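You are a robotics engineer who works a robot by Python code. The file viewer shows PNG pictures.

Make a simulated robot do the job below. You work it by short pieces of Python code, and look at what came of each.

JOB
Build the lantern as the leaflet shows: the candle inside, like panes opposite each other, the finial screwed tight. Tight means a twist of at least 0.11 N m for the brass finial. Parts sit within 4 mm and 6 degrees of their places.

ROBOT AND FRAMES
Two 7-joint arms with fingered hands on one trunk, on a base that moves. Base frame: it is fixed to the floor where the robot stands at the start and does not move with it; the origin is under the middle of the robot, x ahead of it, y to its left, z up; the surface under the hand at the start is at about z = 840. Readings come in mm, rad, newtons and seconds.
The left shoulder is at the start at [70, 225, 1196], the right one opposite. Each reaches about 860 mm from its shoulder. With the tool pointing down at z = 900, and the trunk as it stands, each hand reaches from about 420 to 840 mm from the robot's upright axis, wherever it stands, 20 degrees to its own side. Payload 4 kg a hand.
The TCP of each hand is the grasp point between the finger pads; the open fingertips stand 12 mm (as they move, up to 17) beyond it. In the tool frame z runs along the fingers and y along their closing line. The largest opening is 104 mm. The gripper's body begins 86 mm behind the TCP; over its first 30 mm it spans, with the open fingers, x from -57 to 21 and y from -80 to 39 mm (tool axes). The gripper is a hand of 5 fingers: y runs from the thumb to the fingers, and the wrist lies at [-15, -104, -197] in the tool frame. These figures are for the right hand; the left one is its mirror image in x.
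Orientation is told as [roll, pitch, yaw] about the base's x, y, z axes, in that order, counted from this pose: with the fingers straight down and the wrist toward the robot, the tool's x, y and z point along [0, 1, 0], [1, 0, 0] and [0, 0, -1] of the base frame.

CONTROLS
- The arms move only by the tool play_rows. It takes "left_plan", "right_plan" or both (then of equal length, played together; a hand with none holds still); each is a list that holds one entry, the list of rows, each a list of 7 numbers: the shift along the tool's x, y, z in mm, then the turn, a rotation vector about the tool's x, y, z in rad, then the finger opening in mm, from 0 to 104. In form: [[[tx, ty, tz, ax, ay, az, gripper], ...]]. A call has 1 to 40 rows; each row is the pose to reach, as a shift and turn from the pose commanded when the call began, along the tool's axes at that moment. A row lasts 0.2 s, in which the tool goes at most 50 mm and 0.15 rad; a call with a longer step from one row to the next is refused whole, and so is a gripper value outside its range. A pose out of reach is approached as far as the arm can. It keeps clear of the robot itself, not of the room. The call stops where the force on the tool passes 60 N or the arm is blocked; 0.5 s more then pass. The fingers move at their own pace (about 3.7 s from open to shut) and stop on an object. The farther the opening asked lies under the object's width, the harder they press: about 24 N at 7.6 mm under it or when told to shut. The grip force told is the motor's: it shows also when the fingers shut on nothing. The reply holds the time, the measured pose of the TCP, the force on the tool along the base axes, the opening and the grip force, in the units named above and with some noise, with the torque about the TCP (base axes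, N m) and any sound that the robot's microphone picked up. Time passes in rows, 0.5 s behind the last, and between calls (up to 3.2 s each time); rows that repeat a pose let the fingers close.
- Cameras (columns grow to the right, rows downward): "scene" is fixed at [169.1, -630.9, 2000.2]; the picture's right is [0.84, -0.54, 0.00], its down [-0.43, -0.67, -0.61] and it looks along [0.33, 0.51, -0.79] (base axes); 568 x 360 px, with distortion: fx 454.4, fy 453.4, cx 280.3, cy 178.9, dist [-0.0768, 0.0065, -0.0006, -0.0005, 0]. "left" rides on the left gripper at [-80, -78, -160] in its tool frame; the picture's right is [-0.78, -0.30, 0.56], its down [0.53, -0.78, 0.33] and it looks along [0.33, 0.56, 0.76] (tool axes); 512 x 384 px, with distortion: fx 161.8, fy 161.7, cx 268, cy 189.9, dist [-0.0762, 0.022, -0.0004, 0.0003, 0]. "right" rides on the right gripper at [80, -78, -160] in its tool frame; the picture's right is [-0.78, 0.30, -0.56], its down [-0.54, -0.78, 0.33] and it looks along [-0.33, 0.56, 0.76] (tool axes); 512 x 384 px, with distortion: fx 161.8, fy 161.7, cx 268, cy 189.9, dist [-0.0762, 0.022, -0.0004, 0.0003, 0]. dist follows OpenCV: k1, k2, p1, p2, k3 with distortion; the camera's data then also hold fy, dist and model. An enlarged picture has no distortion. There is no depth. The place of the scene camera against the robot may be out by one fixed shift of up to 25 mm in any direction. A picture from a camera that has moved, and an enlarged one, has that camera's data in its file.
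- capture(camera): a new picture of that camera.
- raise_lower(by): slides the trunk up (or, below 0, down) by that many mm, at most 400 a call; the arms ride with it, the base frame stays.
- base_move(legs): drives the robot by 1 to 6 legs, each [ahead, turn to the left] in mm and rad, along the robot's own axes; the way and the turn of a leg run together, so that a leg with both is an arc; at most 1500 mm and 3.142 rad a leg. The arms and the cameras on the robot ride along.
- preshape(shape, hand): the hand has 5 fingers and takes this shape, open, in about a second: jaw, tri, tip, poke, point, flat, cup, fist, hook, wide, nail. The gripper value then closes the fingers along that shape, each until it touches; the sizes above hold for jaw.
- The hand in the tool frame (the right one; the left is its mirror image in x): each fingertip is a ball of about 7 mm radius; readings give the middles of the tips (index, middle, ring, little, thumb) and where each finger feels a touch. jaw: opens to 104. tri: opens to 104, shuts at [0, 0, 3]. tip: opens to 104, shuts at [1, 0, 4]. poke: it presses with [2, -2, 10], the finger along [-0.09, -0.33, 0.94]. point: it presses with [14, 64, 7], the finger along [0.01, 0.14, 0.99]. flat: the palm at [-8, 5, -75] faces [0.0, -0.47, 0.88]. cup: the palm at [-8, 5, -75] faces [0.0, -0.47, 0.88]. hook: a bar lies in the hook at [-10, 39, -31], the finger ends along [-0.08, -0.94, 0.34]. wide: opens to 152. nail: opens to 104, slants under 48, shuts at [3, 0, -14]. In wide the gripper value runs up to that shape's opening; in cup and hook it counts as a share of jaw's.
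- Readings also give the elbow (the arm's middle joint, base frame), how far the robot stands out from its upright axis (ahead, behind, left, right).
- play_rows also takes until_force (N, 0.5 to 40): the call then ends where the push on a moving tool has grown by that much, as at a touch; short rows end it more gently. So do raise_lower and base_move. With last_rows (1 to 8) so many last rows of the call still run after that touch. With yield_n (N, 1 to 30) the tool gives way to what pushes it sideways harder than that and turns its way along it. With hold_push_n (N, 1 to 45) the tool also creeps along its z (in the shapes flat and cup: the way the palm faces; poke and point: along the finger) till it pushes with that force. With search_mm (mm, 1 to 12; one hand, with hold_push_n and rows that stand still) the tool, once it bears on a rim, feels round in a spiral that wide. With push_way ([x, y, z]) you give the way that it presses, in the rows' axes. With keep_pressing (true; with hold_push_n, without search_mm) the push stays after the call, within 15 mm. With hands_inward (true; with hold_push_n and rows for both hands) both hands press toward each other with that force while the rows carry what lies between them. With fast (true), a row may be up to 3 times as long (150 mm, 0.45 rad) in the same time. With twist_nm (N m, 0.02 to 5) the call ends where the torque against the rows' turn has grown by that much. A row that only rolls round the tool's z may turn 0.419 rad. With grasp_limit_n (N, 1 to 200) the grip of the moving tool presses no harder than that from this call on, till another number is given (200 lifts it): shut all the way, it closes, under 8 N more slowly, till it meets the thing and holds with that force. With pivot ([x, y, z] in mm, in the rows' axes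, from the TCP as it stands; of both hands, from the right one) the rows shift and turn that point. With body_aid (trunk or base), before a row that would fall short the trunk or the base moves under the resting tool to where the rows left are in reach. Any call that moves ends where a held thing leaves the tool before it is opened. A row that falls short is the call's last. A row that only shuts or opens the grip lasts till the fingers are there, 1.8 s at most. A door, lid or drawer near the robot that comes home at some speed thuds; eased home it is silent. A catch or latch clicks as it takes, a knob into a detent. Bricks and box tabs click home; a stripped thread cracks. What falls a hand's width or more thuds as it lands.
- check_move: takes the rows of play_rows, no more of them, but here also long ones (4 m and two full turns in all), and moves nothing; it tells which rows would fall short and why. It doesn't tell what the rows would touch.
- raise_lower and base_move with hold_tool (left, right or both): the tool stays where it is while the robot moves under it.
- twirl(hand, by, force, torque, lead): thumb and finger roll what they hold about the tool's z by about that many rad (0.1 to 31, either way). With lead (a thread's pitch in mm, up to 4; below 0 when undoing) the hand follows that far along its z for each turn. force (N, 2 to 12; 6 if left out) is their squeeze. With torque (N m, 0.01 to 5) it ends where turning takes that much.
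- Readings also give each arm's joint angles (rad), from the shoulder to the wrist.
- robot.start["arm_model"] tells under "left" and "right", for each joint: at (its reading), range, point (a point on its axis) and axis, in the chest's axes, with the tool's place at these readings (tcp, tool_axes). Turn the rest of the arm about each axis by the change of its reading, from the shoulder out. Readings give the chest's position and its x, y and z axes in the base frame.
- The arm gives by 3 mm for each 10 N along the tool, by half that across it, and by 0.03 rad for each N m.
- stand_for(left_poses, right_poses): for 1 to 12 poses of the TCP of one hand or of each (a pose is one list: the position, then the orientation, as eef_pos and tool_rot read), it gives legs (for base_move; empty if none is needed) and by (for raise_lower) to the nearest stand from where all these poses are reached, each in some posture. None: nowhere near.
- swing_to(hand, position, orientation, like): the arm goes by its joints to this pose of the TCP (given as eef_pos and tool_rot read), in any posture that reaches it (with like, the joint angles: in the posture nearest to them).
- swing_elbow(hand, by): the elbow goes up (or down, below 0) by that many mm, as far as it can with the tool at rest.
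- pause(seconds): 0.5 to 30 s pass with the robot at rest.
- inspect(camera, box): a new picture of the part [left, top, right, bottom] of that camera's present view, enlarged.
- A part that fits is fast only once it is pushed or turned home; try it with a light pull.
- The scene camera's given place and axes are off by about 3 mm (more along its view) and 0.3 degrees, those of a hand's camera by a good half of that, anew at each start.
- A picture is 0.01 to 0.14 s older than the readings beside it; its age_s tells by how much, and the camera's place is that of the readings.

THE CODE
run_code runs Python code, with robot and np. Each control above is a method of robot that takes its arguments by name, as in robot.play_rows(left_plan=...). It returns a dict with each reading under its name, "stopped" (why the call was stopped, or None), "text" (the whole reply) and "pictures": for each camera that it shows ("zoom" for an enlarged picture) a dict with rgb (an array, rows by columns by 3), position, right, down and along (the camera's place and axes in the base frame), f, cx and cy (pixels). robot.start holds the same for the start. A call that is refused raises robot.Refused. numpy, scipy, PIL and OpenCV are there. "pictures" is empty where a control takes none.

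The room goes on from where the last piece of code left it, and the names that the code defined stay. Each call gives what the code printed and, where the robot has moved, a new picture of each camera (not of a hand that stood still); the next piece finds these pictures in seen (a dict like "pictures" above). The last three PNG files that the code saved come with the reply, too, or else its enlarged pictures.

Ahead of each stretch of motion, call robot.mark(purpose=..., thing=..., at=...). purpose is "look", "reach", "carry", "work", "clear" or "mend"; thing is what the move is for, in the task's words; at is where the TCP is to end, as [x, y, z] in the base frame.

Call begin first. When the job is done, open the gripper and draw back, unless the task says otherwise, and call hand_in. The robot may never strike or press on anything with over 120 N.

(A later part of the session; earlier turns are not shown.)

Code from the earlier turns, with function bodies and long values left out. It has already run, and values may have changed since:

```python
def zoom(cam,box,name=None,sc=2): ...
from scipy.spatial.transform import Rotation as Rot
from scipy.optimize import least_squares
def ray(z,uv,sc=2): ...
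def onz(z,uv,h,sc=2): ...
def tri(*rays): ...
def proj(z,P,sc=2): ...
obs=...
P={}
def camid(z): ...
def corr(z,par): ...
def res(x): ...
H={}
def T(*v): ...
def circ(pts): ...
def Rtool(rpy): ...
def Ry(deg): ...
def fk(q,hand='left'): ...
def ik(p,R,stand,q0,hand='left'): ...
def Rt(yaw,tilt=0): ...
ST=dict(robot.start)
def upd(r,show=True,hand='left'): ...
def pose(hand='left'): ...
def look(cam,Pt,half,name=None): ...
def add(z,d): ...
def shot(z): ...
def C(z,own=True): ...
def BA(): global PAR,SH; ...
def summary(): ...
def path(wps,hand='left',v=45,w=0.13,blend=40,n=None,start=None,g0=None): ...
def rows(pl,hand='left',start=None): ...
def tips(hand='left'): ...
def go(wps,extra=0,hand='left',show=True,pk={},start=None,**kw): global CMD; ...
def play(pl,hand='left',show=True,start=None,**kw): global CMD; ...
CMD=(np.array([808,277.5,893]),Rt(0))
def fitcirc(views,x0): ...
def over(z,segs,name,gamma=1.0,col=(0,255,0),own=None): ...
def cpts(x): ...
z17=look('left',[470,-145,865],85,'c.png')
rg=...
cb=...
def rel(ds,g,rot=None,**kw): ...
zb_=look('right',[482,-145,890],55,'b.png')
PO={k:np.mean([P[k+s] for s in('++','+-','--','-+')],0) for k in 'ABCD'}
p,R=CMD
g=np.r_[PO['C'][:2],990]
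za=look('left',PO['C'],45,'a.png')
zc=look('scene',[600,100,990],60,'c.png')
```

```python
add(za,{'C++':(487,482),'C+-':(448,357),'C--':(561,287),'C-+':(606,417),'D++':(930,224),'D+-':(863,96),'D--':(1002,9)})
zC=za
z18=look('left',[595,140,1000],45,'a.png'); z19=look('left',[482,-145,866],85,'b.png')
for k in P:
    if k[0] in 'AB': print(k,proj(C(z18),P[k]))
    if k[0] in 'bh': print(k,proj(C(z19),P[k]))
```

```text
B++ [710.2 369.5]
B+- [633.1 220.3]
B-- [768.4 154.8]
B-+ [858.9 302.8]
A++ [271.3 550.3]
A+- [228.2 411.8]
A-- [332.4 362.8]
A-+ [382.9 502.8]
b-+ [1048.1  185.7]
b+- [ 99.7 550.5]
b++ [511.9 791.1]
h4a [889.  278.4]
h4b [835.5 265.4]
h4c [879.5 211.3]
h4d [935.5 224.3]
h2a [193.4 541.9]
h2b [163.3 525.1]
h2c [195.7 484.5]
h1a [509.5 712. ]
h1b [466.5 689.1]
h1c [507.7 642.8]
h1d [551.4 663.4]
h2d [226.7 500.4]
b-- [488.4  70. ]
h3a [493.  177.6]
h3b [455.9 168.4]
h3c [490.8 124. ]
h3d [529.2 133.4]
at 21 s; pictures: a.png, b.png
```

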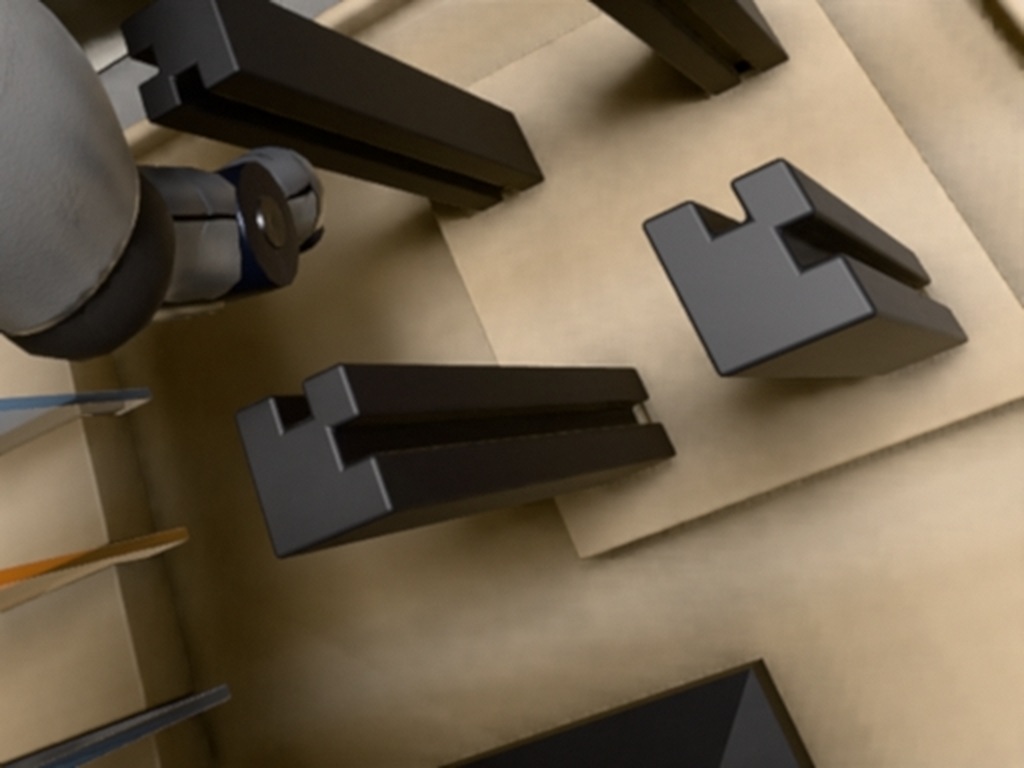

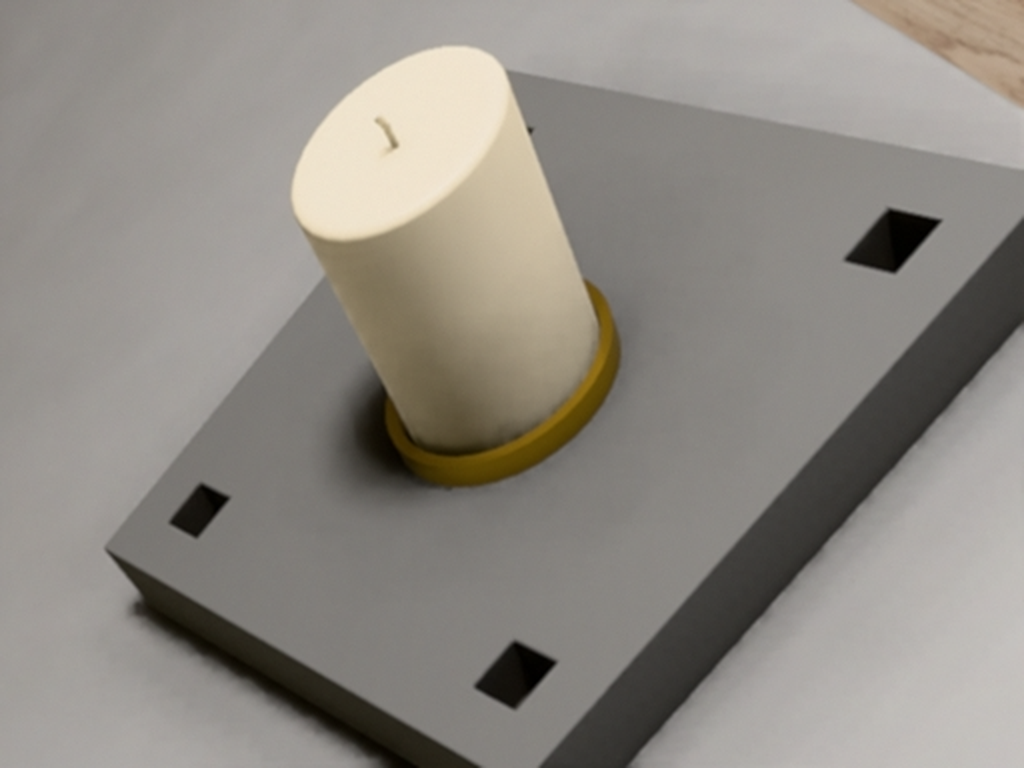

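```python
add(z18,{'B++':(720,378),'B+-':(641,223),'B--':(783,155),'B-+':(875,313),'A++':(278,559),'A+-':(234,413),'A--':(341,362),'A-+':(392,512),'p4nb':(150,395),'p3nb':(150,395)})
obs['p4nb'].pop(); add(z18,{'p2nb':(187,533),'p1nb':(229,692)})
add(z19,{'b+-':(105,547),'h4a':(896,274),'h4b':(843,261),'h4c':(888,207),'h4d':(944,220),'h2a':(197,538),'h2b':(168,522),'h2c':(201,482),'h2d':(231,497),'h1a':(515,709),'h1b':(473,686),'h1c':(515,640),'h1d':(558,661)})
BA(); summary()
PO={k:np.mean([P[k+s] for s in('++','+-','--','-+')],0) for k in 'ABCD'}
print(proj(C(zC),tips()))
for k in 'ABCD':
    d=(P[k+'++']+P[k+'+-']-P[k+'-+']-P[k+'--'])/2; e=(P[k+'++']-P[k+'+-']+P[k+'-+']-P[k+'--'])/2
    print(k,d,e,np.degrees((np.arctan2(d[1],d[0])+np.arctan2(-e[0],e[1]))/2))
```

```text
scene [-7.5  4.8  6.1] [-0.12, -0.29, -0.07]
left [ 0.7  2.3 -3.4] [-0.02, 0.07, -0.1]
right [ 0.7 -1.4  1.6] [0.15, 0.04, -0.07]
('left', 0.0) [-0.2  0.2 -0.5] [0.01, -0.04, -0.03]
('left', 1.5) [-0.2 -0.7 -0.4] [0.13, 0.05, 0.0]
('left', 5.8) [ 0.  -0.2 -0.1] [0.01, 0.0, -0.0]
('left', 8.4) [0.7 0.2 0.3] [-0.04, 0.01, -0.02]
('left', 13.6) [0.3 0.4 0.1] [-0.03, 0.03, 0.02]
('left', 20.6) [-0.2 -0.   0.3] [-0.02, -0.05, 0.01]
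('right', 0.0) [-0.   0.  -0.1] [0.01, 0.01, -0.03]
('right', 1.5) [-0.1  0.  -0. ] [0.01, -0.02, -0.02]
('right', 5.8) [ 0.  -0.1  0.1] [-0.0, 0.01, 0.02]
('right', 13.6) [0.1 0.  0. ] [0.0, 0.01, 0.02]
rms 0.5271461859251843
A [ 623.9  140.  1000.4]
B [ 564.   140.3 1000.4]
C [ 623.6   80.1 1000.2]
D [ 563.6   80.4 1000.2]
++ [516.1 -75.  866.4]
+- [ 550.9 -179.4  866.3]
-- [ 446.6 -214.3  866.3]
-+ [ 411.8 -109.9  866.3]
centre [ 481.3 -144.7  866.3] wick [806.3 280.8 913.4] stud [690.  254.5 922.2] fin [573.8 265.  882.3]
[[571.  183.9]
 [470.7 255.7]
 [ 90.5 442.2]
 [-59.  502. ]
 [646.9 580.3]]
A [16.9  0.   0.4] [-0.1 17.3  0. ] 0.16067737838501342
B [17.4  0.1 -0.3] [ 0.3 17.3 -0.9] -0.3614800789858993
C [17.1 -0.2  0.4] [-0.1 17.2  0. ] -0.22800819602759778
D [17.1  0.1  0.3] [ 0.1 17.  -0.3] -0.14458933084262737
at 21 s; pictures: none, as the robot has not moved
```

```python
def centre_close(target,gopen,gshut=0,limit=30,n=2):
    p,R=pose(); d=np.array(target)-p; c,Rc=CMD
    pl=[(c+d*[.8,.8,.5],Rc,gopen),(c+d,Rc,gopen)]+[(c+d,Rc,gshut)]*n
    play(pl,grasp_limit_n=limit); print(ST['left_fingertips'])
centre_close([623.7,79.6,977],36,6)
za=look('left',[623.6,80,960],70,'a.png')
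```

```text
t 22.6 stop None | pos [623.0, 82.1, 976.0] rot [  0.1  -0.1 -89.8] F [0.0, -0.1, -0.5] M [-0.03, 0.04, -0.05] gap 15.1 grip 24.2
    left_mean force: [0.01, -0.19, -0.07]
    left_touch: [[-9.2, 10.6, 3.2], [8.8, 9.8, 3.0], -, -, [0.0, -7.7, 1.5]]
    right_mean force: [-0.03, 0.19, 0.05]
    left joints allow a turn about the tool's z of: [2.094, -3.665]
    err [-0.7  0.1  0. ] [-0.1 -0.1  0.2]
[[-8.0, 15.0, 3.4], [9.8, 14.1, 3.2], [24.2, -7.5, -60.5], [35.9, -8.1, -67.3], [-0.5, -13.0, 1.6]]
at 23 s; pictures: scene, left, a.png
```

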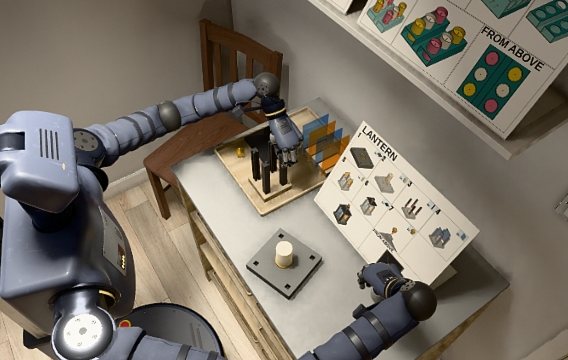

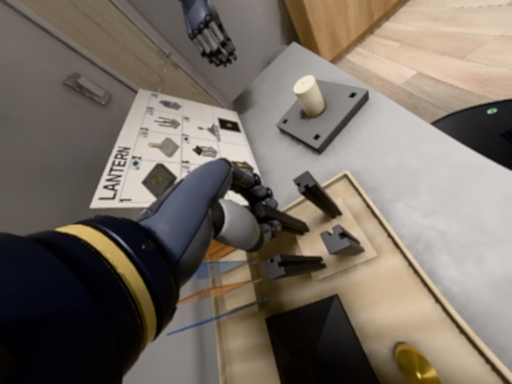

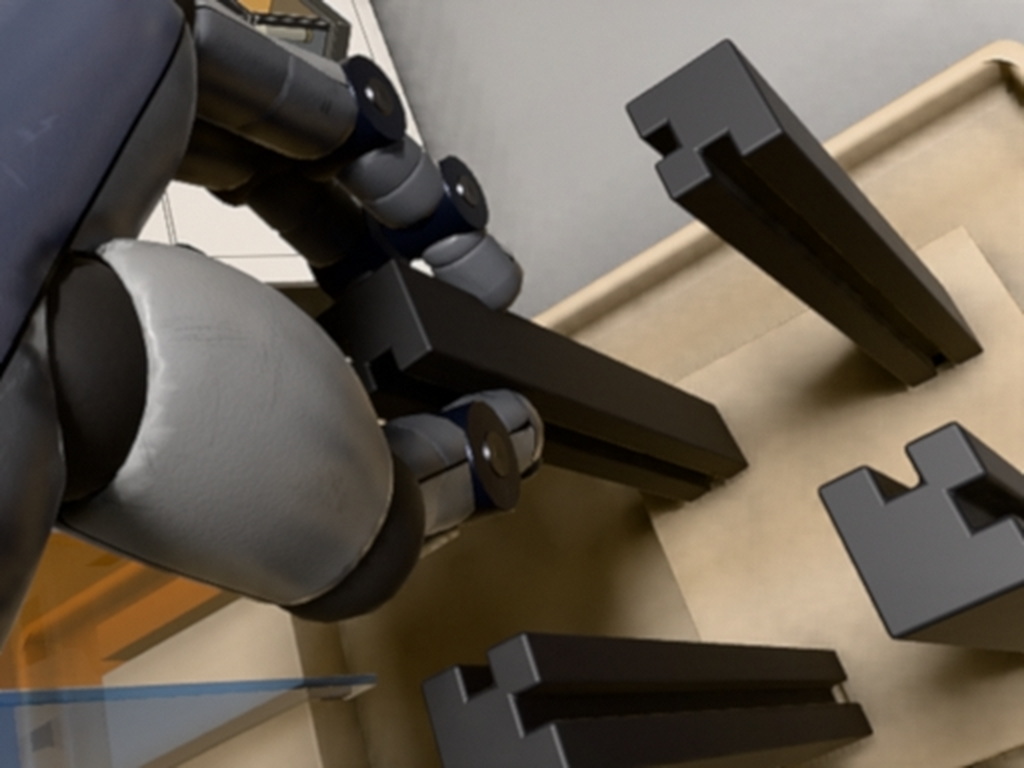

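```python
YB=np.degrees(np.mean([np.arctan2(*(H['++']-H['-+'])[1::-1]),np.arctan2(*(H['+-']-H['--'])[1::-1]),np.arctan2(*(H['++']-H['+-'])[1::-1])-np.pi/2,np.arctan2(*(H['-+']-H['--'])[1::-1])-np.pi/2])); print(YB)
Rp=Rt(YB-90); p,R=CMD
tgt=np.r_[H['--'][:2],1005]-Rp@[.6,1,0]
robot.mark(purpose='carry',thing='post',at=[*tgt[:2].tolist(),977])
go([(p+[0,0,25],R,6,2),(p+[0,0,75],R,6),([490,-140,1095],Rp,6),(tgt+[0,0,65],Rp,6,2.5),(tgt,Rp,6,3)],extra=1,pk=dict(blend=30))
print(ST['left_fingertips'])
def views(Pt,half=35,g=1.0):
    zs=[look(c,Pt,half) for c in ('left','right','scene')]
    for z,n in zip(zs,'abc'): over(z,[],n+'.png',g)
    return zs
V=views(H['--']+[0,0,15],30,.7)
```

```text
18.486114569336337
t 26.2 stop None | pos [444.9, -213.5, 1003.7] rot [  0.2  -0.2 -71.5] F [0.2, 0.2, -0.4] M [0.0, -0.01, 0.02] gap 14.5 grip 24.1
    left_touch: [[-6.8, 9.0, 3.1], [10.1, 10.2, 3.6], -, -, [2.2, -8.5, 2.5]]
    left joints allow a turn about the tool's z of: [2.443, -2.618]
    err [-0.8  0.1 -1.3] [-0.1 -0.3  0. ]
[[-7.2, 14.5, 3.2], [9.8, 14.1, 3.2], [25.1, -4.1, -65.6], [36.8, -5.4, -71.4], [1.6, -12.4, 1.9]]
at 26 s; pictures: scene, left, a.png, b.png, c.png
```

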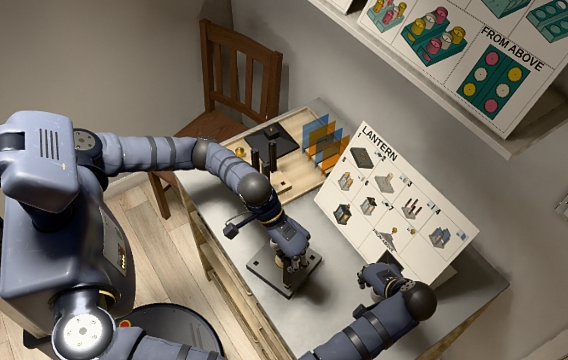

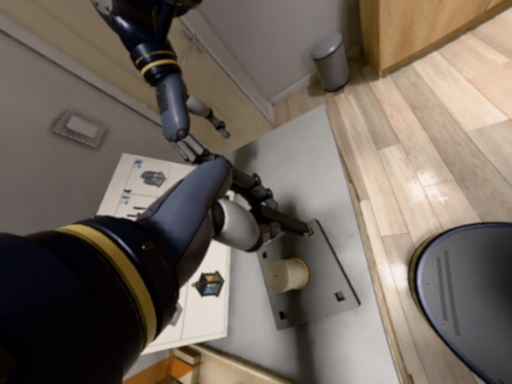

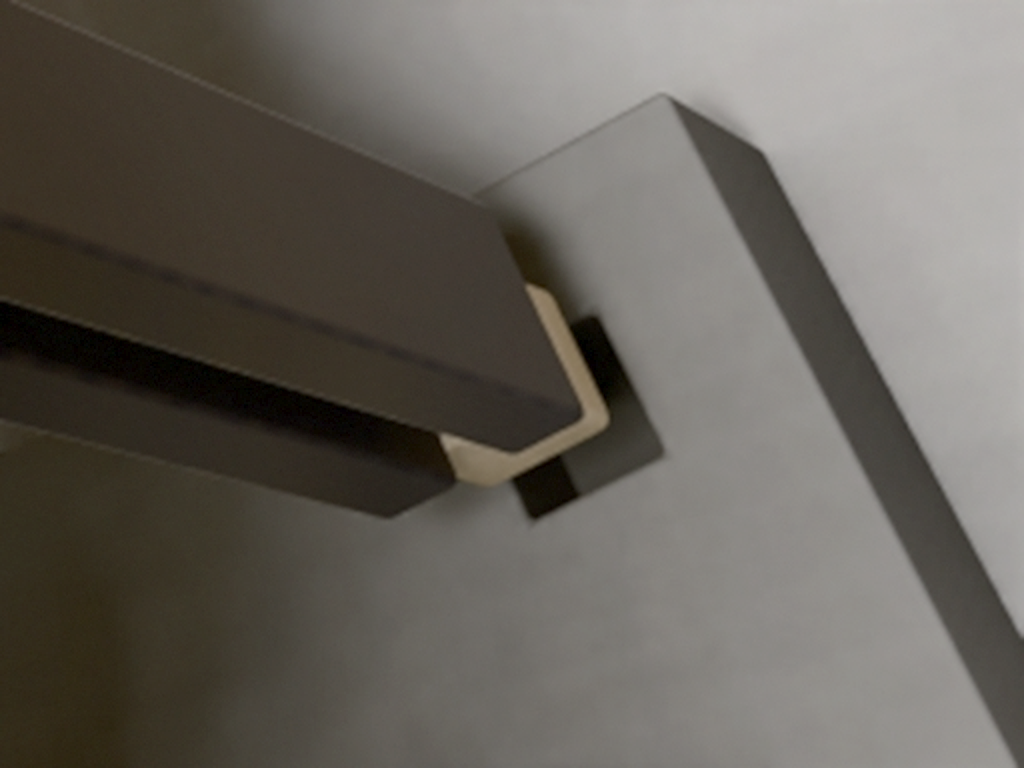

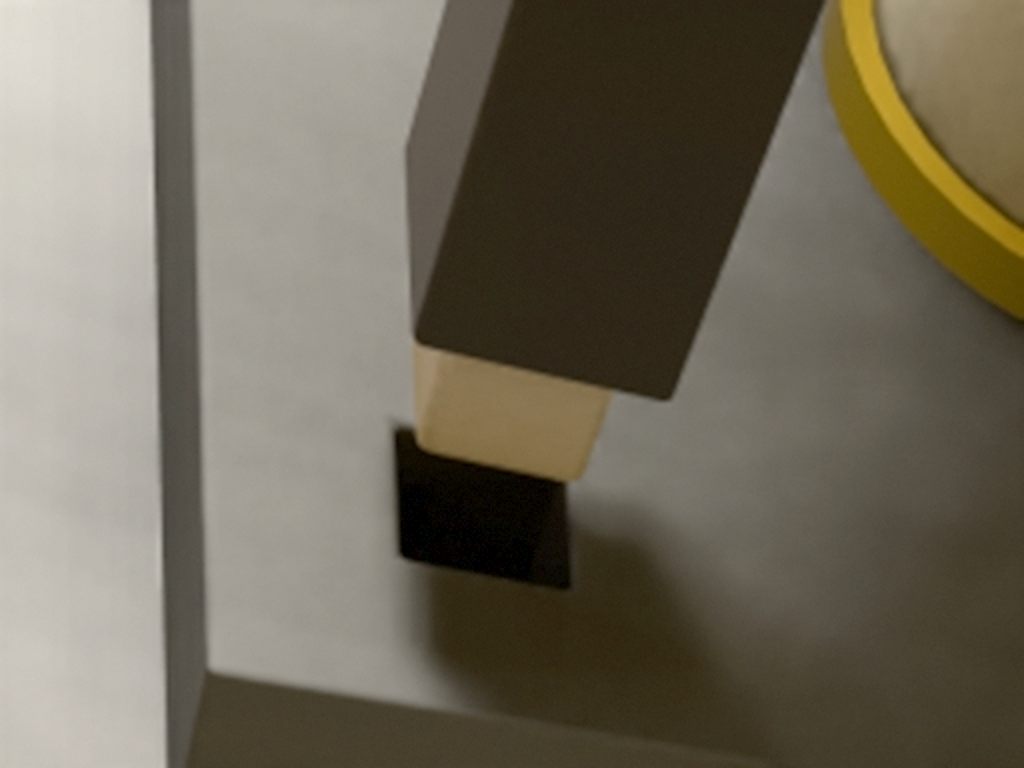

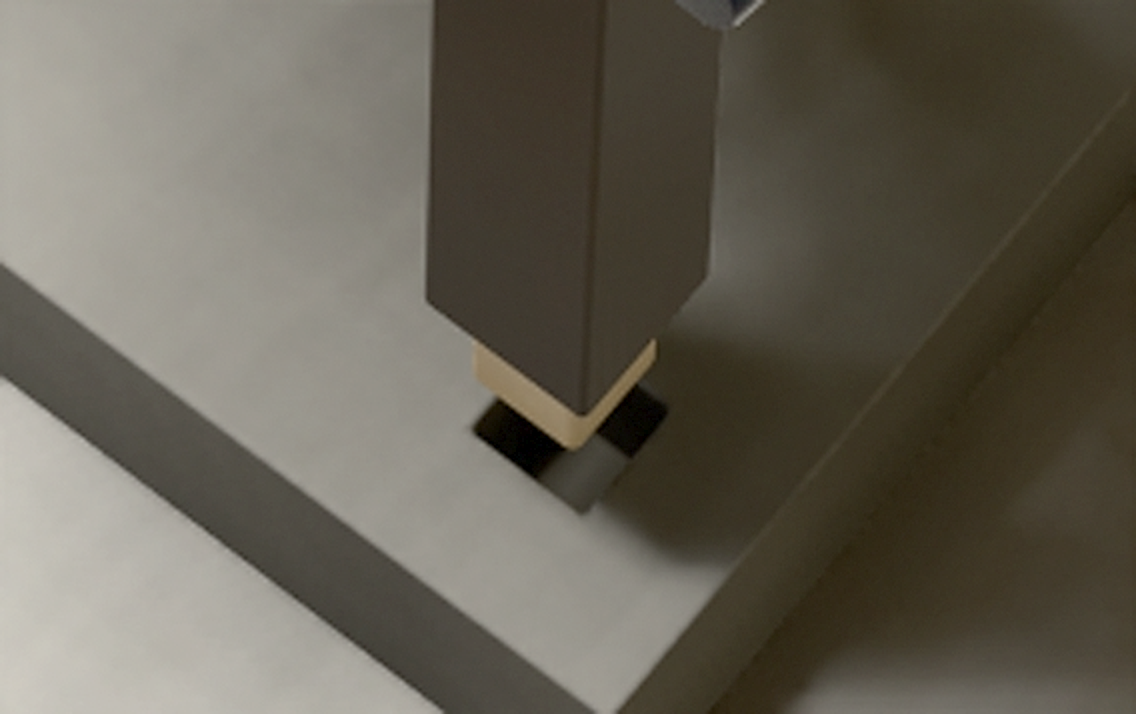

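```python
RB=Rot.from_euler('z',YB,degrees=True).as_matrix(); CB=sum(H.values())/4
def Bp(u,v,w=0): return CB+RB@np.array([u,v,w],float)
sg=lambda k:np.array([1 if c=='+' else -1 for c in k])
def holec(h,k): return Bp(*(55*sg(h)+6.5*sg(k)))
def reg(z,pts):
    c=C(z)
    if not pts: return c
    X=np.array([a for a,b in pts]); U=np.array([b for a,b in pts])
    f=lambda x: np.r_[((proj(corr(c,x),X)-U)/2.5).ravel(),x[:3]/.5,x[3:]/.002]
    s=least_squares(f,np.zeros(6),x_scale=[1,1,1,.002,.002,.002]); 
    print('  reg',camid(z),(proj(c,X)-U).mean(0),'res',np.abs(s.fun[:-6]).max().round(1)*2.5)
    return corr(c,s.x)
def fitpost(V,h,data):
    cs=[reg(z,[(holec(h,k),uv) for k,uv in d.get('h',{}).items()]+d.get('x',[])) for z,d in zip(V,data)]
    tp=tips(); gp=((tp[0]+tp[1])/2+tp[4])/2
    def f(x):
        R=Rot.from_rotvec(x[3:6]).as_matrix()@RB; r=[]
        for c,d in zip(cs,data):
            for k,uv in d.get('s',{}).items(): r+=list((proj(c,x[:3]+R@np.r_[x[6]*sg(k),0])-uv)/2.5)
            for k,uv in d.get('p',{}).items(): r+=list((proj(c,x[:3]+R@np.r_[x[7]*sg(k),-x[8]])-uv)/3.5)
        r+=list((R.T@(gp-x[:3]))[:2]/.7)+[(x[6]-8.9)/.3,(x[7]-6)/.3,(x[8]-15)/2]
        return np.array(r)
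    s=least_squares(f,np.r_[H[h]+[0,0,25],0,0,0,8.8,6,15]); x=s.x
    R=Rot.from_rotvec(x[3:6]).as_matrix()@RB; tip=x[:3]+R@[0,0,-x[8]]
    print('shoulder',x[:3],'rot',np.degrees(x[3:6]),'dims',x[6:],'maxres',np.abs(s.fun).max().round(1),'tip-hole',tip-Bp(*(55*sg(h))))
    return tip,x[3:6]
tip,rv=fitpost(V,'--',[dict(h={'++':(531,522),'-+':(666,454),'--':(599,313)},s={'--':(491,208),'-+':(584,414),'++':(388,520)},p={'--':(549,287),'-+':(613,424),'++':(482,491)}),
dict(h={'-+':(393,425),'--':(400,557),'+-':(572,590)},s={'-+':(405,150),'--':(414,341),'+-':(671,403)},p={'--':(416,447),'+-':(580,485)}),
dict(h={'-+':(470,429),'--':(584,517),'+-':(670,410)},s={'-+':(425,300),'--':(584,417),'+-':(709,275)},p={'-+':(473,378),'--':(575,454),'+-':(657,358)})])
```

```text
reg left [ 1.2 -6.7] res 4.0
  reg right [ 2.3 -2.5] res 3.25
  reg scene [-2.1 -2.2] res 3.75
shoulder [ 445.7 -214.5  895.4] rot [-0.4  0.6 -0.5] dims [ 8.7  5.9 15.8] maxres 1.5 tip-hole [-1.1 -0.4 13.2]
at 26 s; pictures: none, as the robot has not moved
```

```python
def lower(dx,dy,depth,g,step=4,rot=None,**kw):
    n=int(np.ceil(depth/step)); return rel([[dx,dy,-depth*(i+1)/n] for i in range(n)],g,rot=rot,**kw)
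p0=pose()[0]
lower(1.1,.4,31,6,until_force=4); print(pose()[0]-p0)
V=views(H['--']+[0,0,10],30,.7)
```

```text
t 28.7 stop stopped in row 8 (left hand): the force on the tool changed by as much as was asked; the commanded pose now lies on the row's line, as far along as the tool got | pos [446.9, -214.1, 975.9] rot [  0.2  -0.2 -71.5] F [-0.1, 0.2, 1.1] M [-0.01, 0.0, 0.05] gap 14.4 grip 24.2
    left_touch: [[-7.0, 9.7, 2.9], [9.1, 9.8, 2.6], -, -, [1.8, -8.1, 1.6]]
    left joints allow a turn about the tool's z of: [2.443, -2.618]
    stopped in row 8 (left hand): the force on the tool changed by as much as was asked; the commanded pose now lies on the row's line, as far along as the tool got
[  2.   -0.6 -27.8]
at 29 s; pictures: scene, left, a.png, b.png, c.png
```

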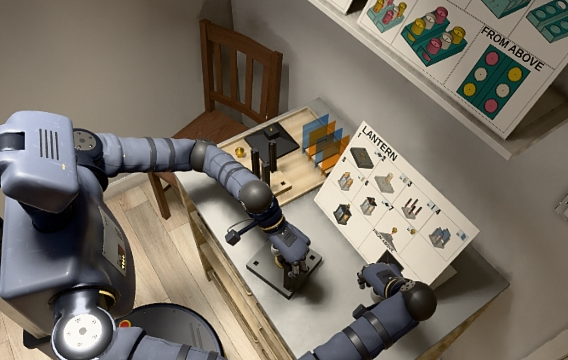

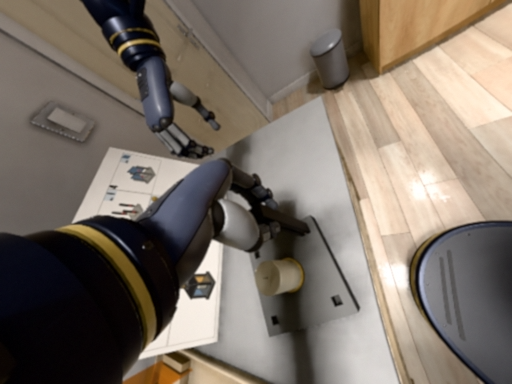

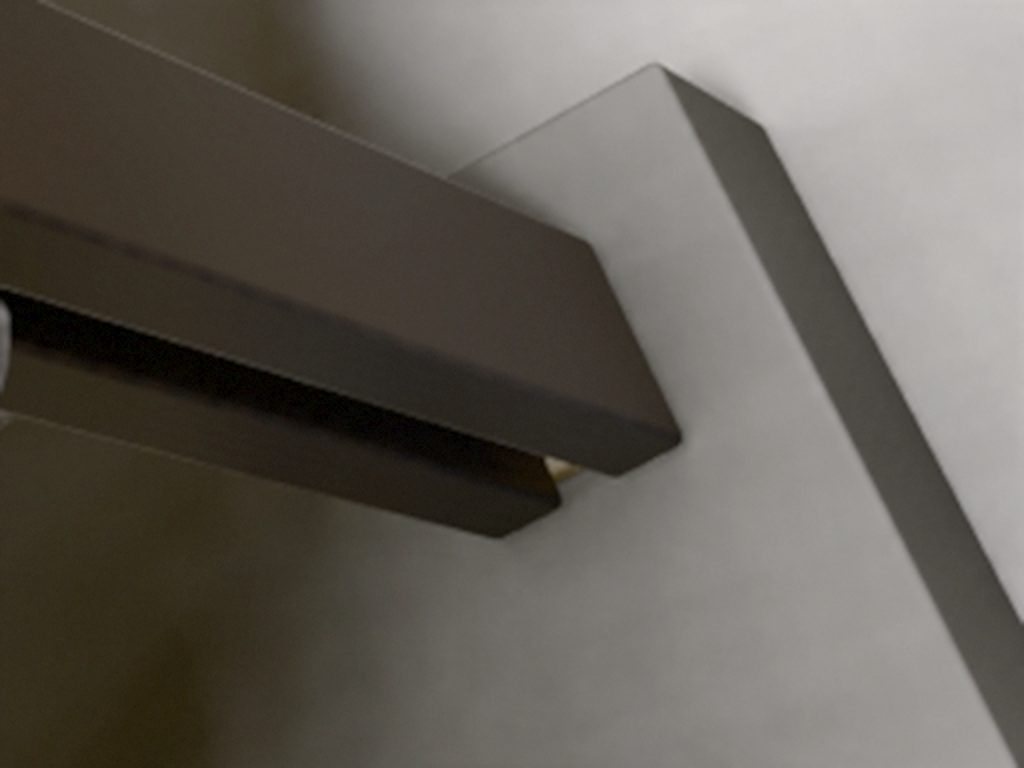

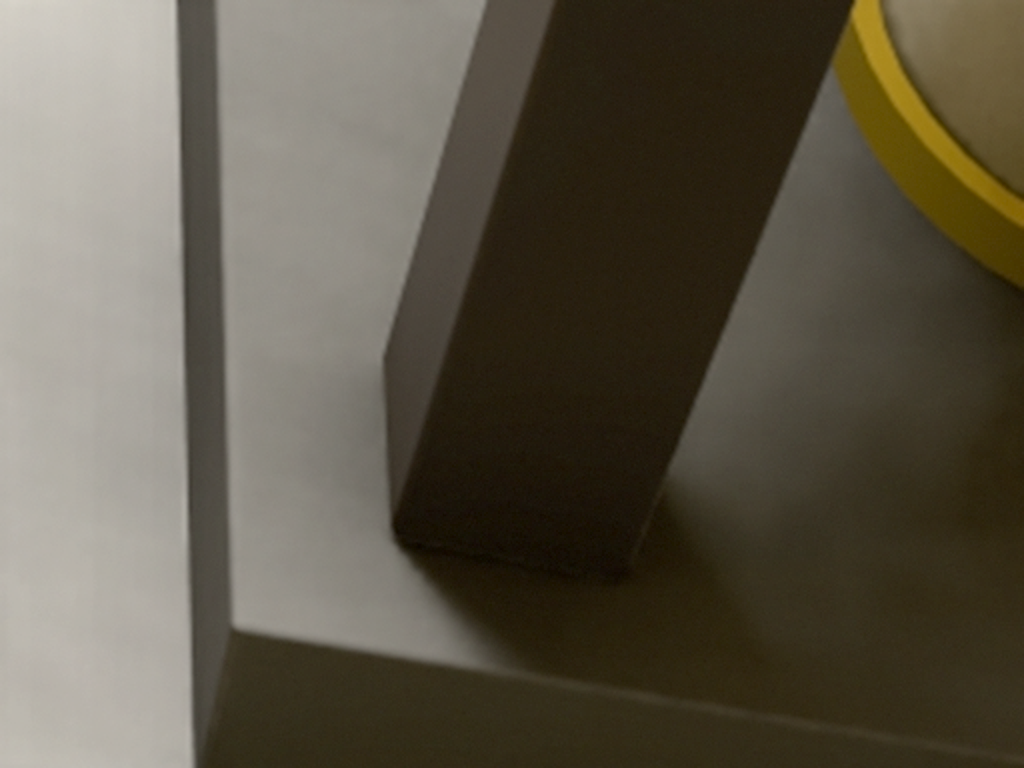

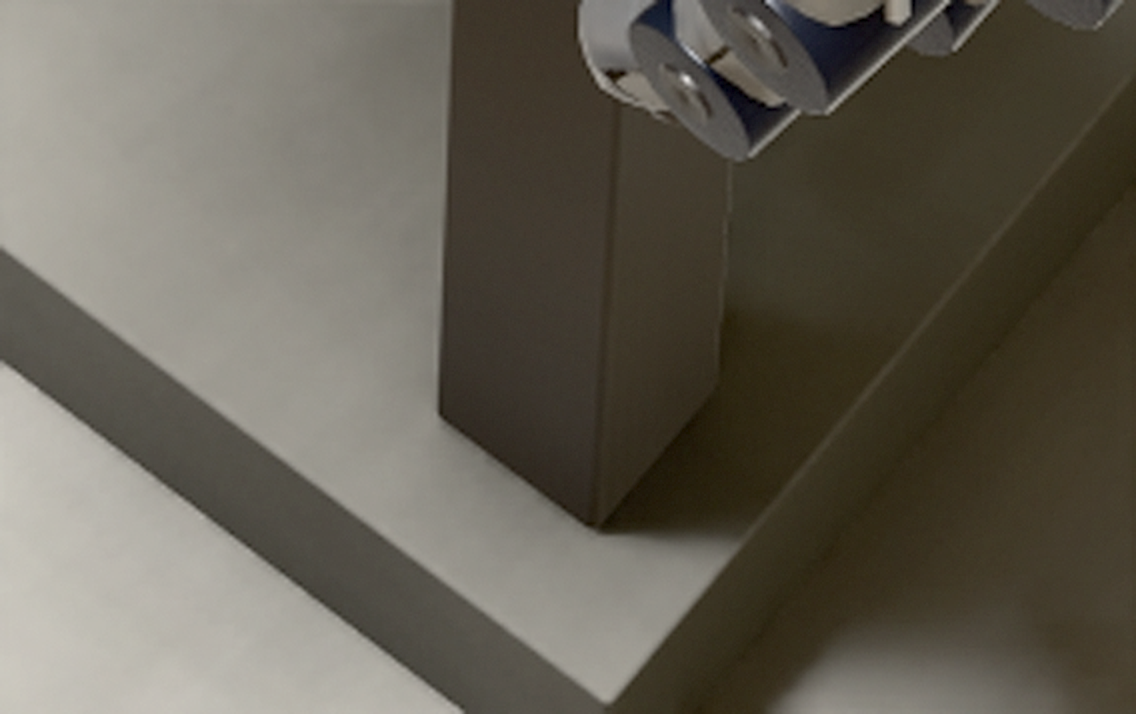

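```python
robot.mark(purpose='work',thing='post',at=(pose()[0]-[0,0,1]).tolist())
p0=pose()[0]
lower(0,0,7,6,step=1.75,until_force=16); print(pose()[0]-p0,ST['left_fingertips'])
V=views(H['--']+[0,0,10],30,.7)
```

```text
t 29.8 stop None | pos [443.9, -214.9, 975.0] rot [  0.5  -0.7 -71.6] F [0.6, 0.1, 12.1] M [0.0, -0.02, 0.01] gap 14.5 grip 23.8
    left_touch: [[-6.8, 9.3, 3.3], [9.7, 10.6, 3.0], -, -, [2.2, -8.1, 2.7]]
    left joints allow a turn about the tool's z of: [2.618, -2.618]
    err [-3.  -0.8  6.1] [-0.4 -0.4 -0.1]
[-3.  -0.8 -0.9] [[-7.2, 14.5, 3.2], [9.8, 14.1, 3.2], [25.1, -4.1, -65.6], [36.8, -5.4, -71.4], [1.6, -12.4, 1.9]]
at 30 s; pictures: scene, a.png, b.png, c.png
```

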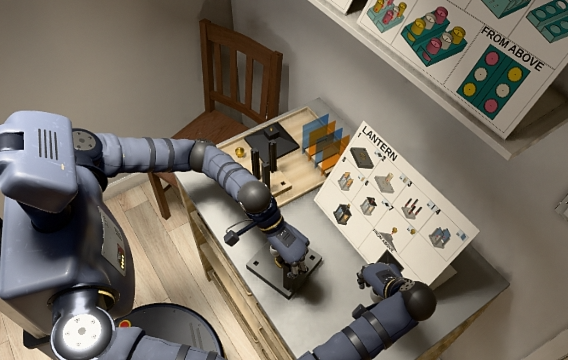

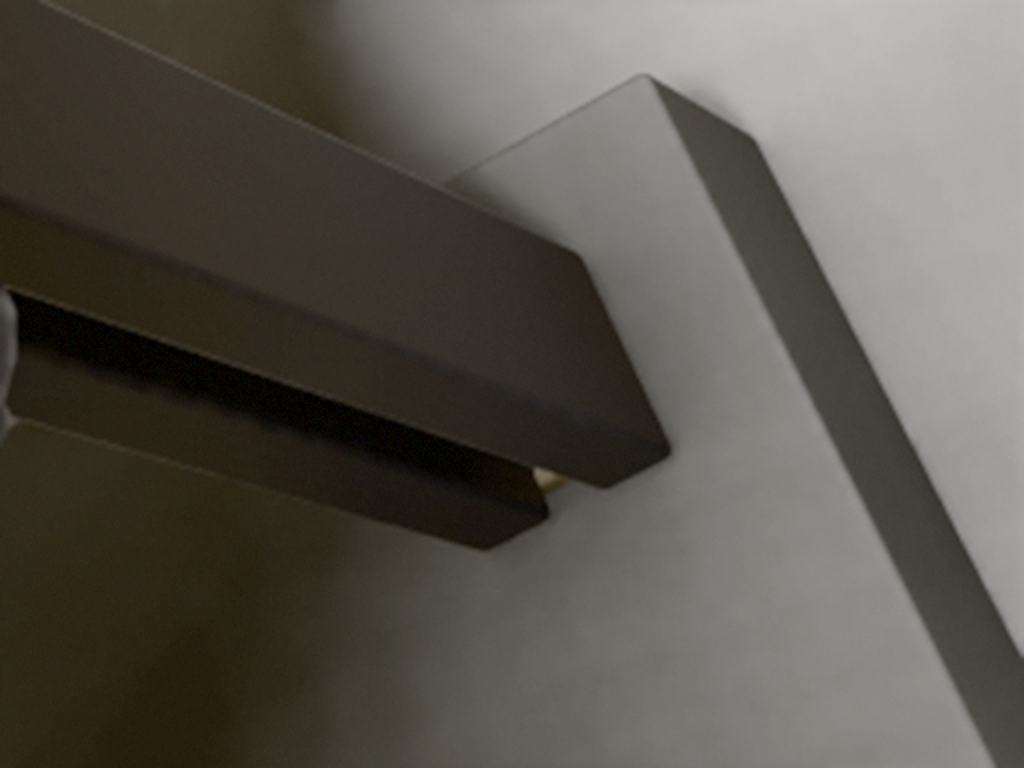

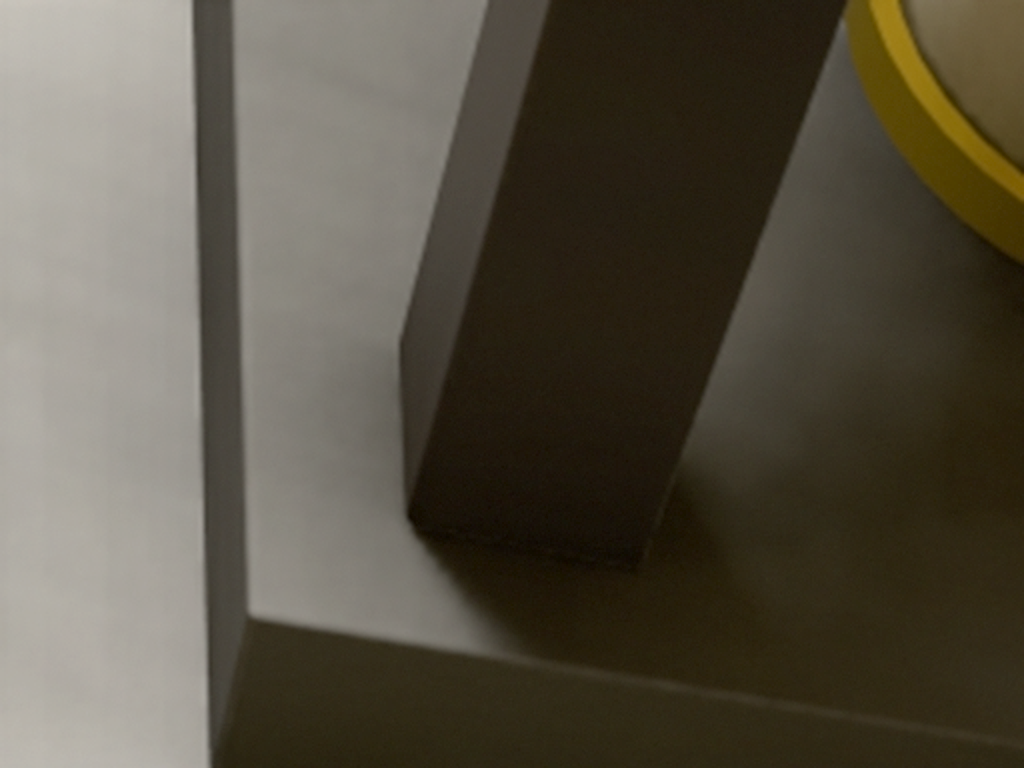

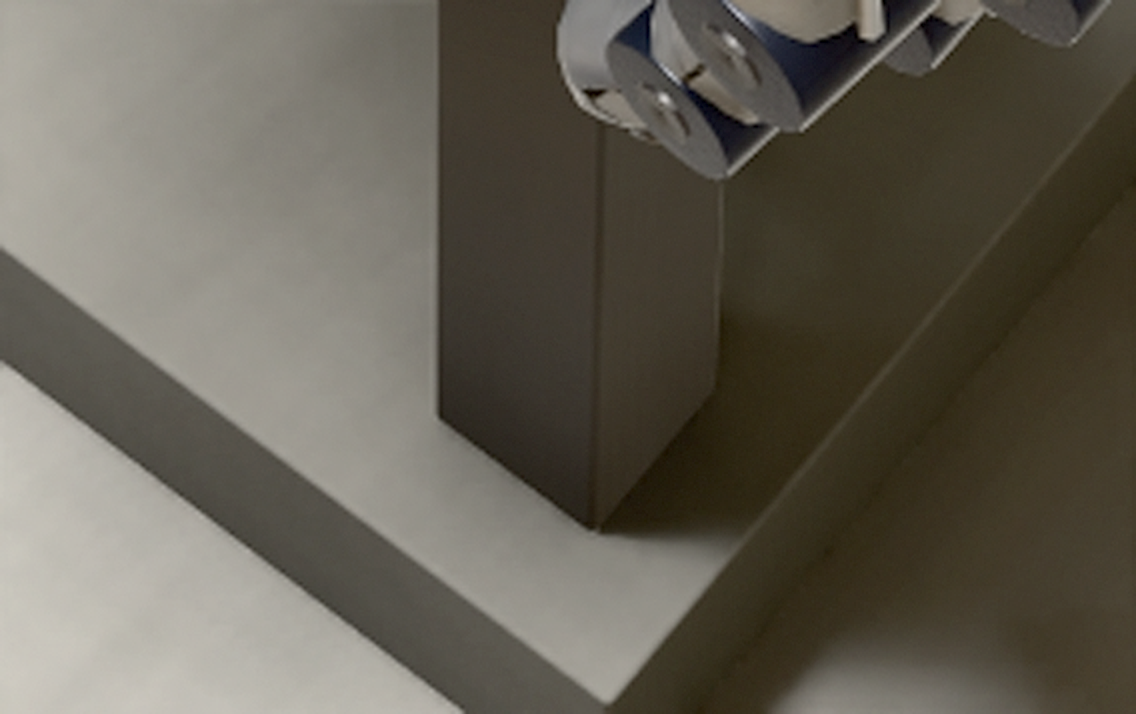

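```python
bc=Bp(-75,-75); print(bc,P['b--'])
tip,rv=fitpost(V,'--',[dict(x=[(bc,(647,72))],s={'--':(580,254),'-+':(672,455),'++':(486,551)}),
dict(x=[(bc,(249,616))],s={'-+':(399,343),'--':(407,520),'+-':(638,566)}),
dict(x=[(bc,(609,706))],s={'-+':(437,417),'--':(596,533),'+-':(715,390)})])
```

```text
[ 434.  -239.6  866.3] [ 434.1 -239.6  866.6]
  reg left [15.6 -6.1] res 1.0
  reg right [-23.    1.7] res 1.0
  reg scene [-2.1 -1.2] res 0.0
shoulder [ 447.  -214.6  867. ] rot [ 0.3 -0.6 -0.2] dims [ 8.7  6.  15. ] maxres 1.6 tip-hole [  0.5  -0.3 -14.3]
at 30 s; pictures: none, as the robot has not moved
```

```python
p0=pose()[0]
rel([[2,.5,-1.5],[3.3,.8,-3],[4,1,-4.5],[4,1,-4.5],[4,1,-4.5]],6); print(pose()[0]-p0,ST['left_fingertips'])
V=views(H['--']+[0,0,10],30,.7)
```

```text
t 30.8 stop None | pos [448.9, -212.9, 973.2] rot [  0.4  -1.  -71.6] F [-1.1, 0.4, 17.0] M [0.03, 0.0, 0.02] gap 15.1 grip 24.4
    left_mean force: [-1.96, 0.59, 17.38]
    left_touch: [[-7.7, 9.7, 2.7], [8.4, 9.7, 2.9], -, -, [1.4, -8.2, 2.5]]
    right_mean force: [-0.3, 0.11, 0.05]
    left joints allow a turn about the tool's z of: [2.443, -2.793]
    err [-2.   0.2  8.8] [-0.7 -0.4 -0.1]
[ 5.   2.  -1.8] [[-7.2, 14.5, 3.2], [8.9, 14.0, 2.9], [25.1, -4.1, -65.6], [36.8, -5.4, -71.4], [1.0, -13.6, 1.1]]
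at 31 s; pictures: scene, left, a.png, b.png, c.png
```

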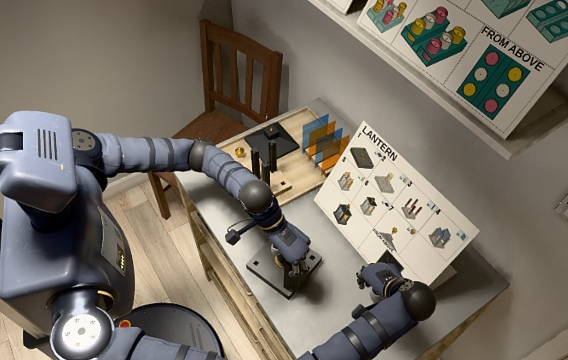

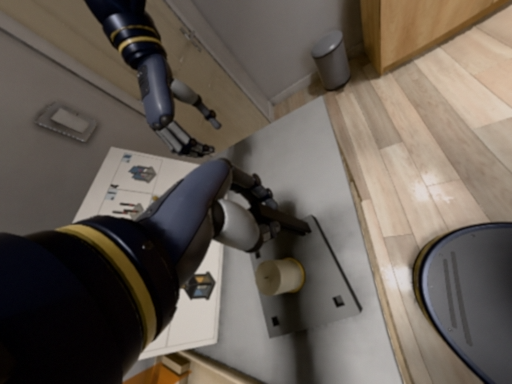

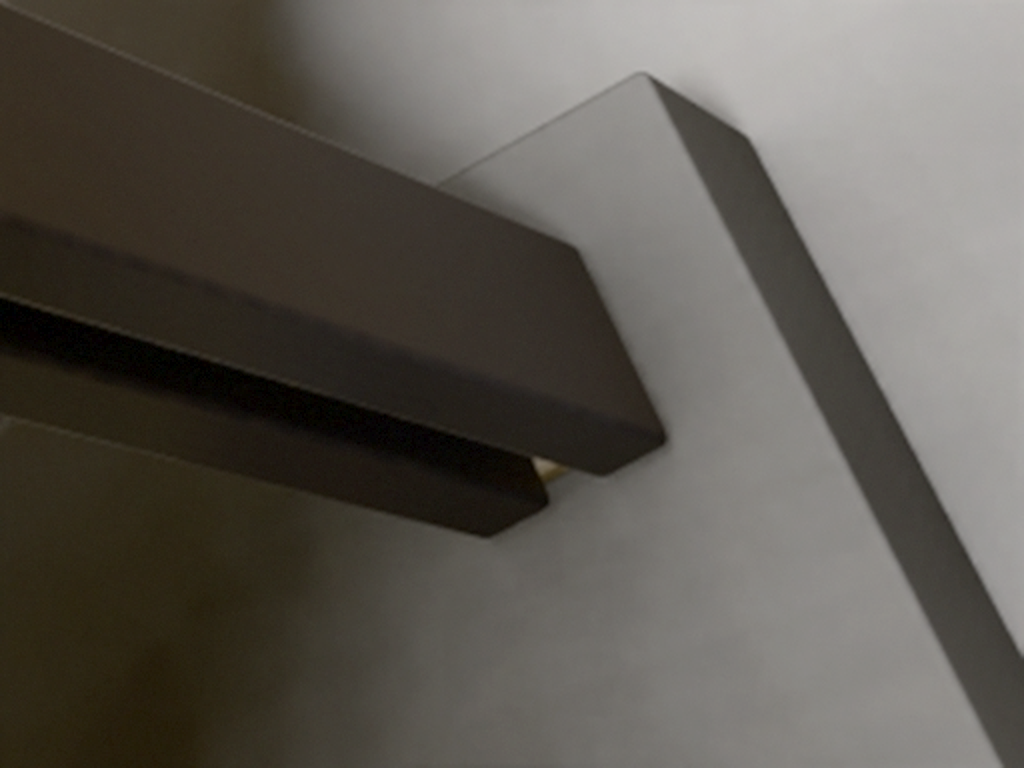

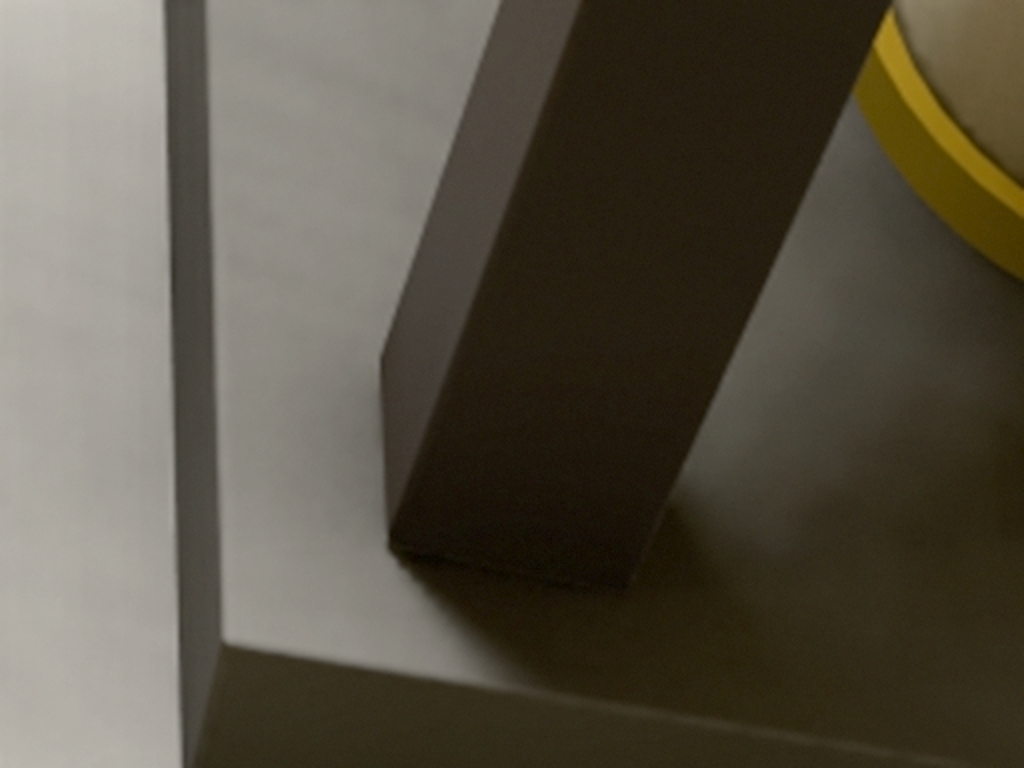

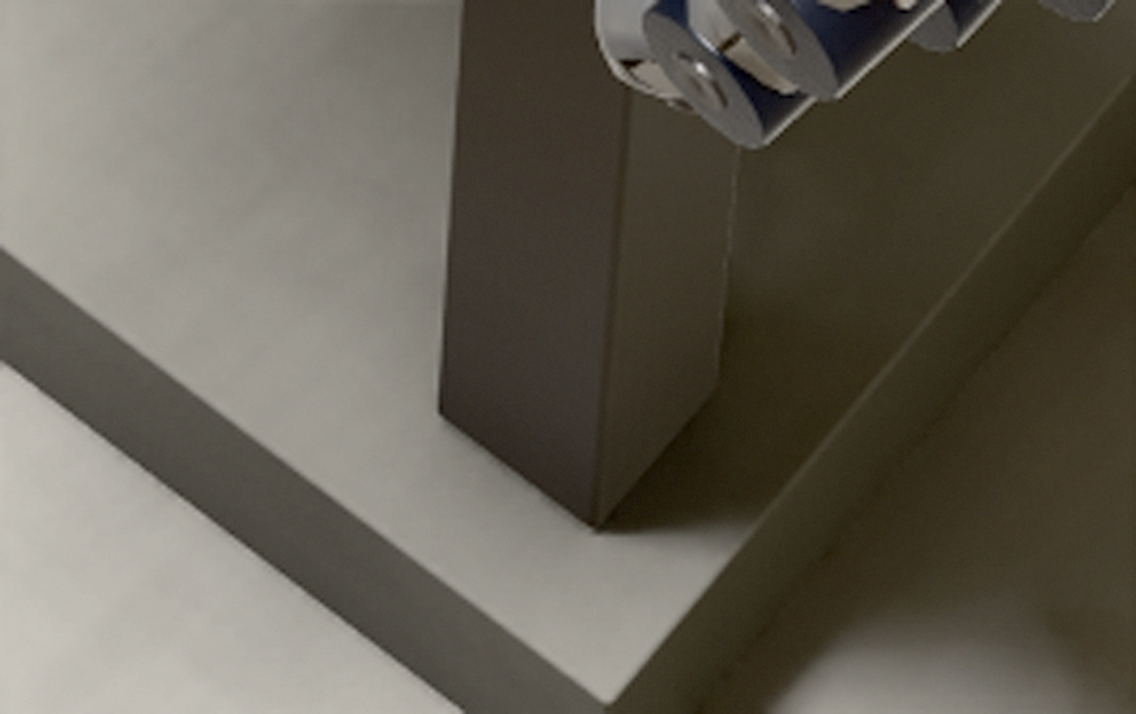

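```python
p0=pose()[0]
rel([[-2,-.4,5],[-4.3,-.8,10],[-4.5,-.8,13.5],[-4.5,-.8,13.5],[-4.5,-.8,13.5]],6); print(pose()[0]-p0,ST['left_fingertips'])
V=views(H['--']+[0,0,10],30,.7)
```

```text
t 31.9 stop None | pos [445.5, -214.5, 977.8] rot [  0.2  -0.2 -71.5] F [0.9, -0.1, -0.9] M [0.03, -0.02, 0.02] gap 15.1 grip 24.0
    left_mean force: [0.21, 0.21, -0.3]
    left_touch: [[-7.8, 9.8, 4.0], [8.8, 10.0, 2.9], -, -, [0.2, -8.7, 1.5]]
    right_mean force: [-0.01, 0.07, 0.26]
    left joints allow a turn about the tool's z of: [2.618, -2.618]
    err [-0.9 -0.6 -0.1] [0. 0. 0.]
[-3.4 -1.6  4.6] [[-7.6, 13.4, 4.8], [8.9, 14.0, 2.9], [25.1, -4.1, -65.6], [36.8, -5.4, -71.4], [1.0, -13.6, 1.1]]
at 32 s; pictures: scene, left, a.png, b.png, c.png
```

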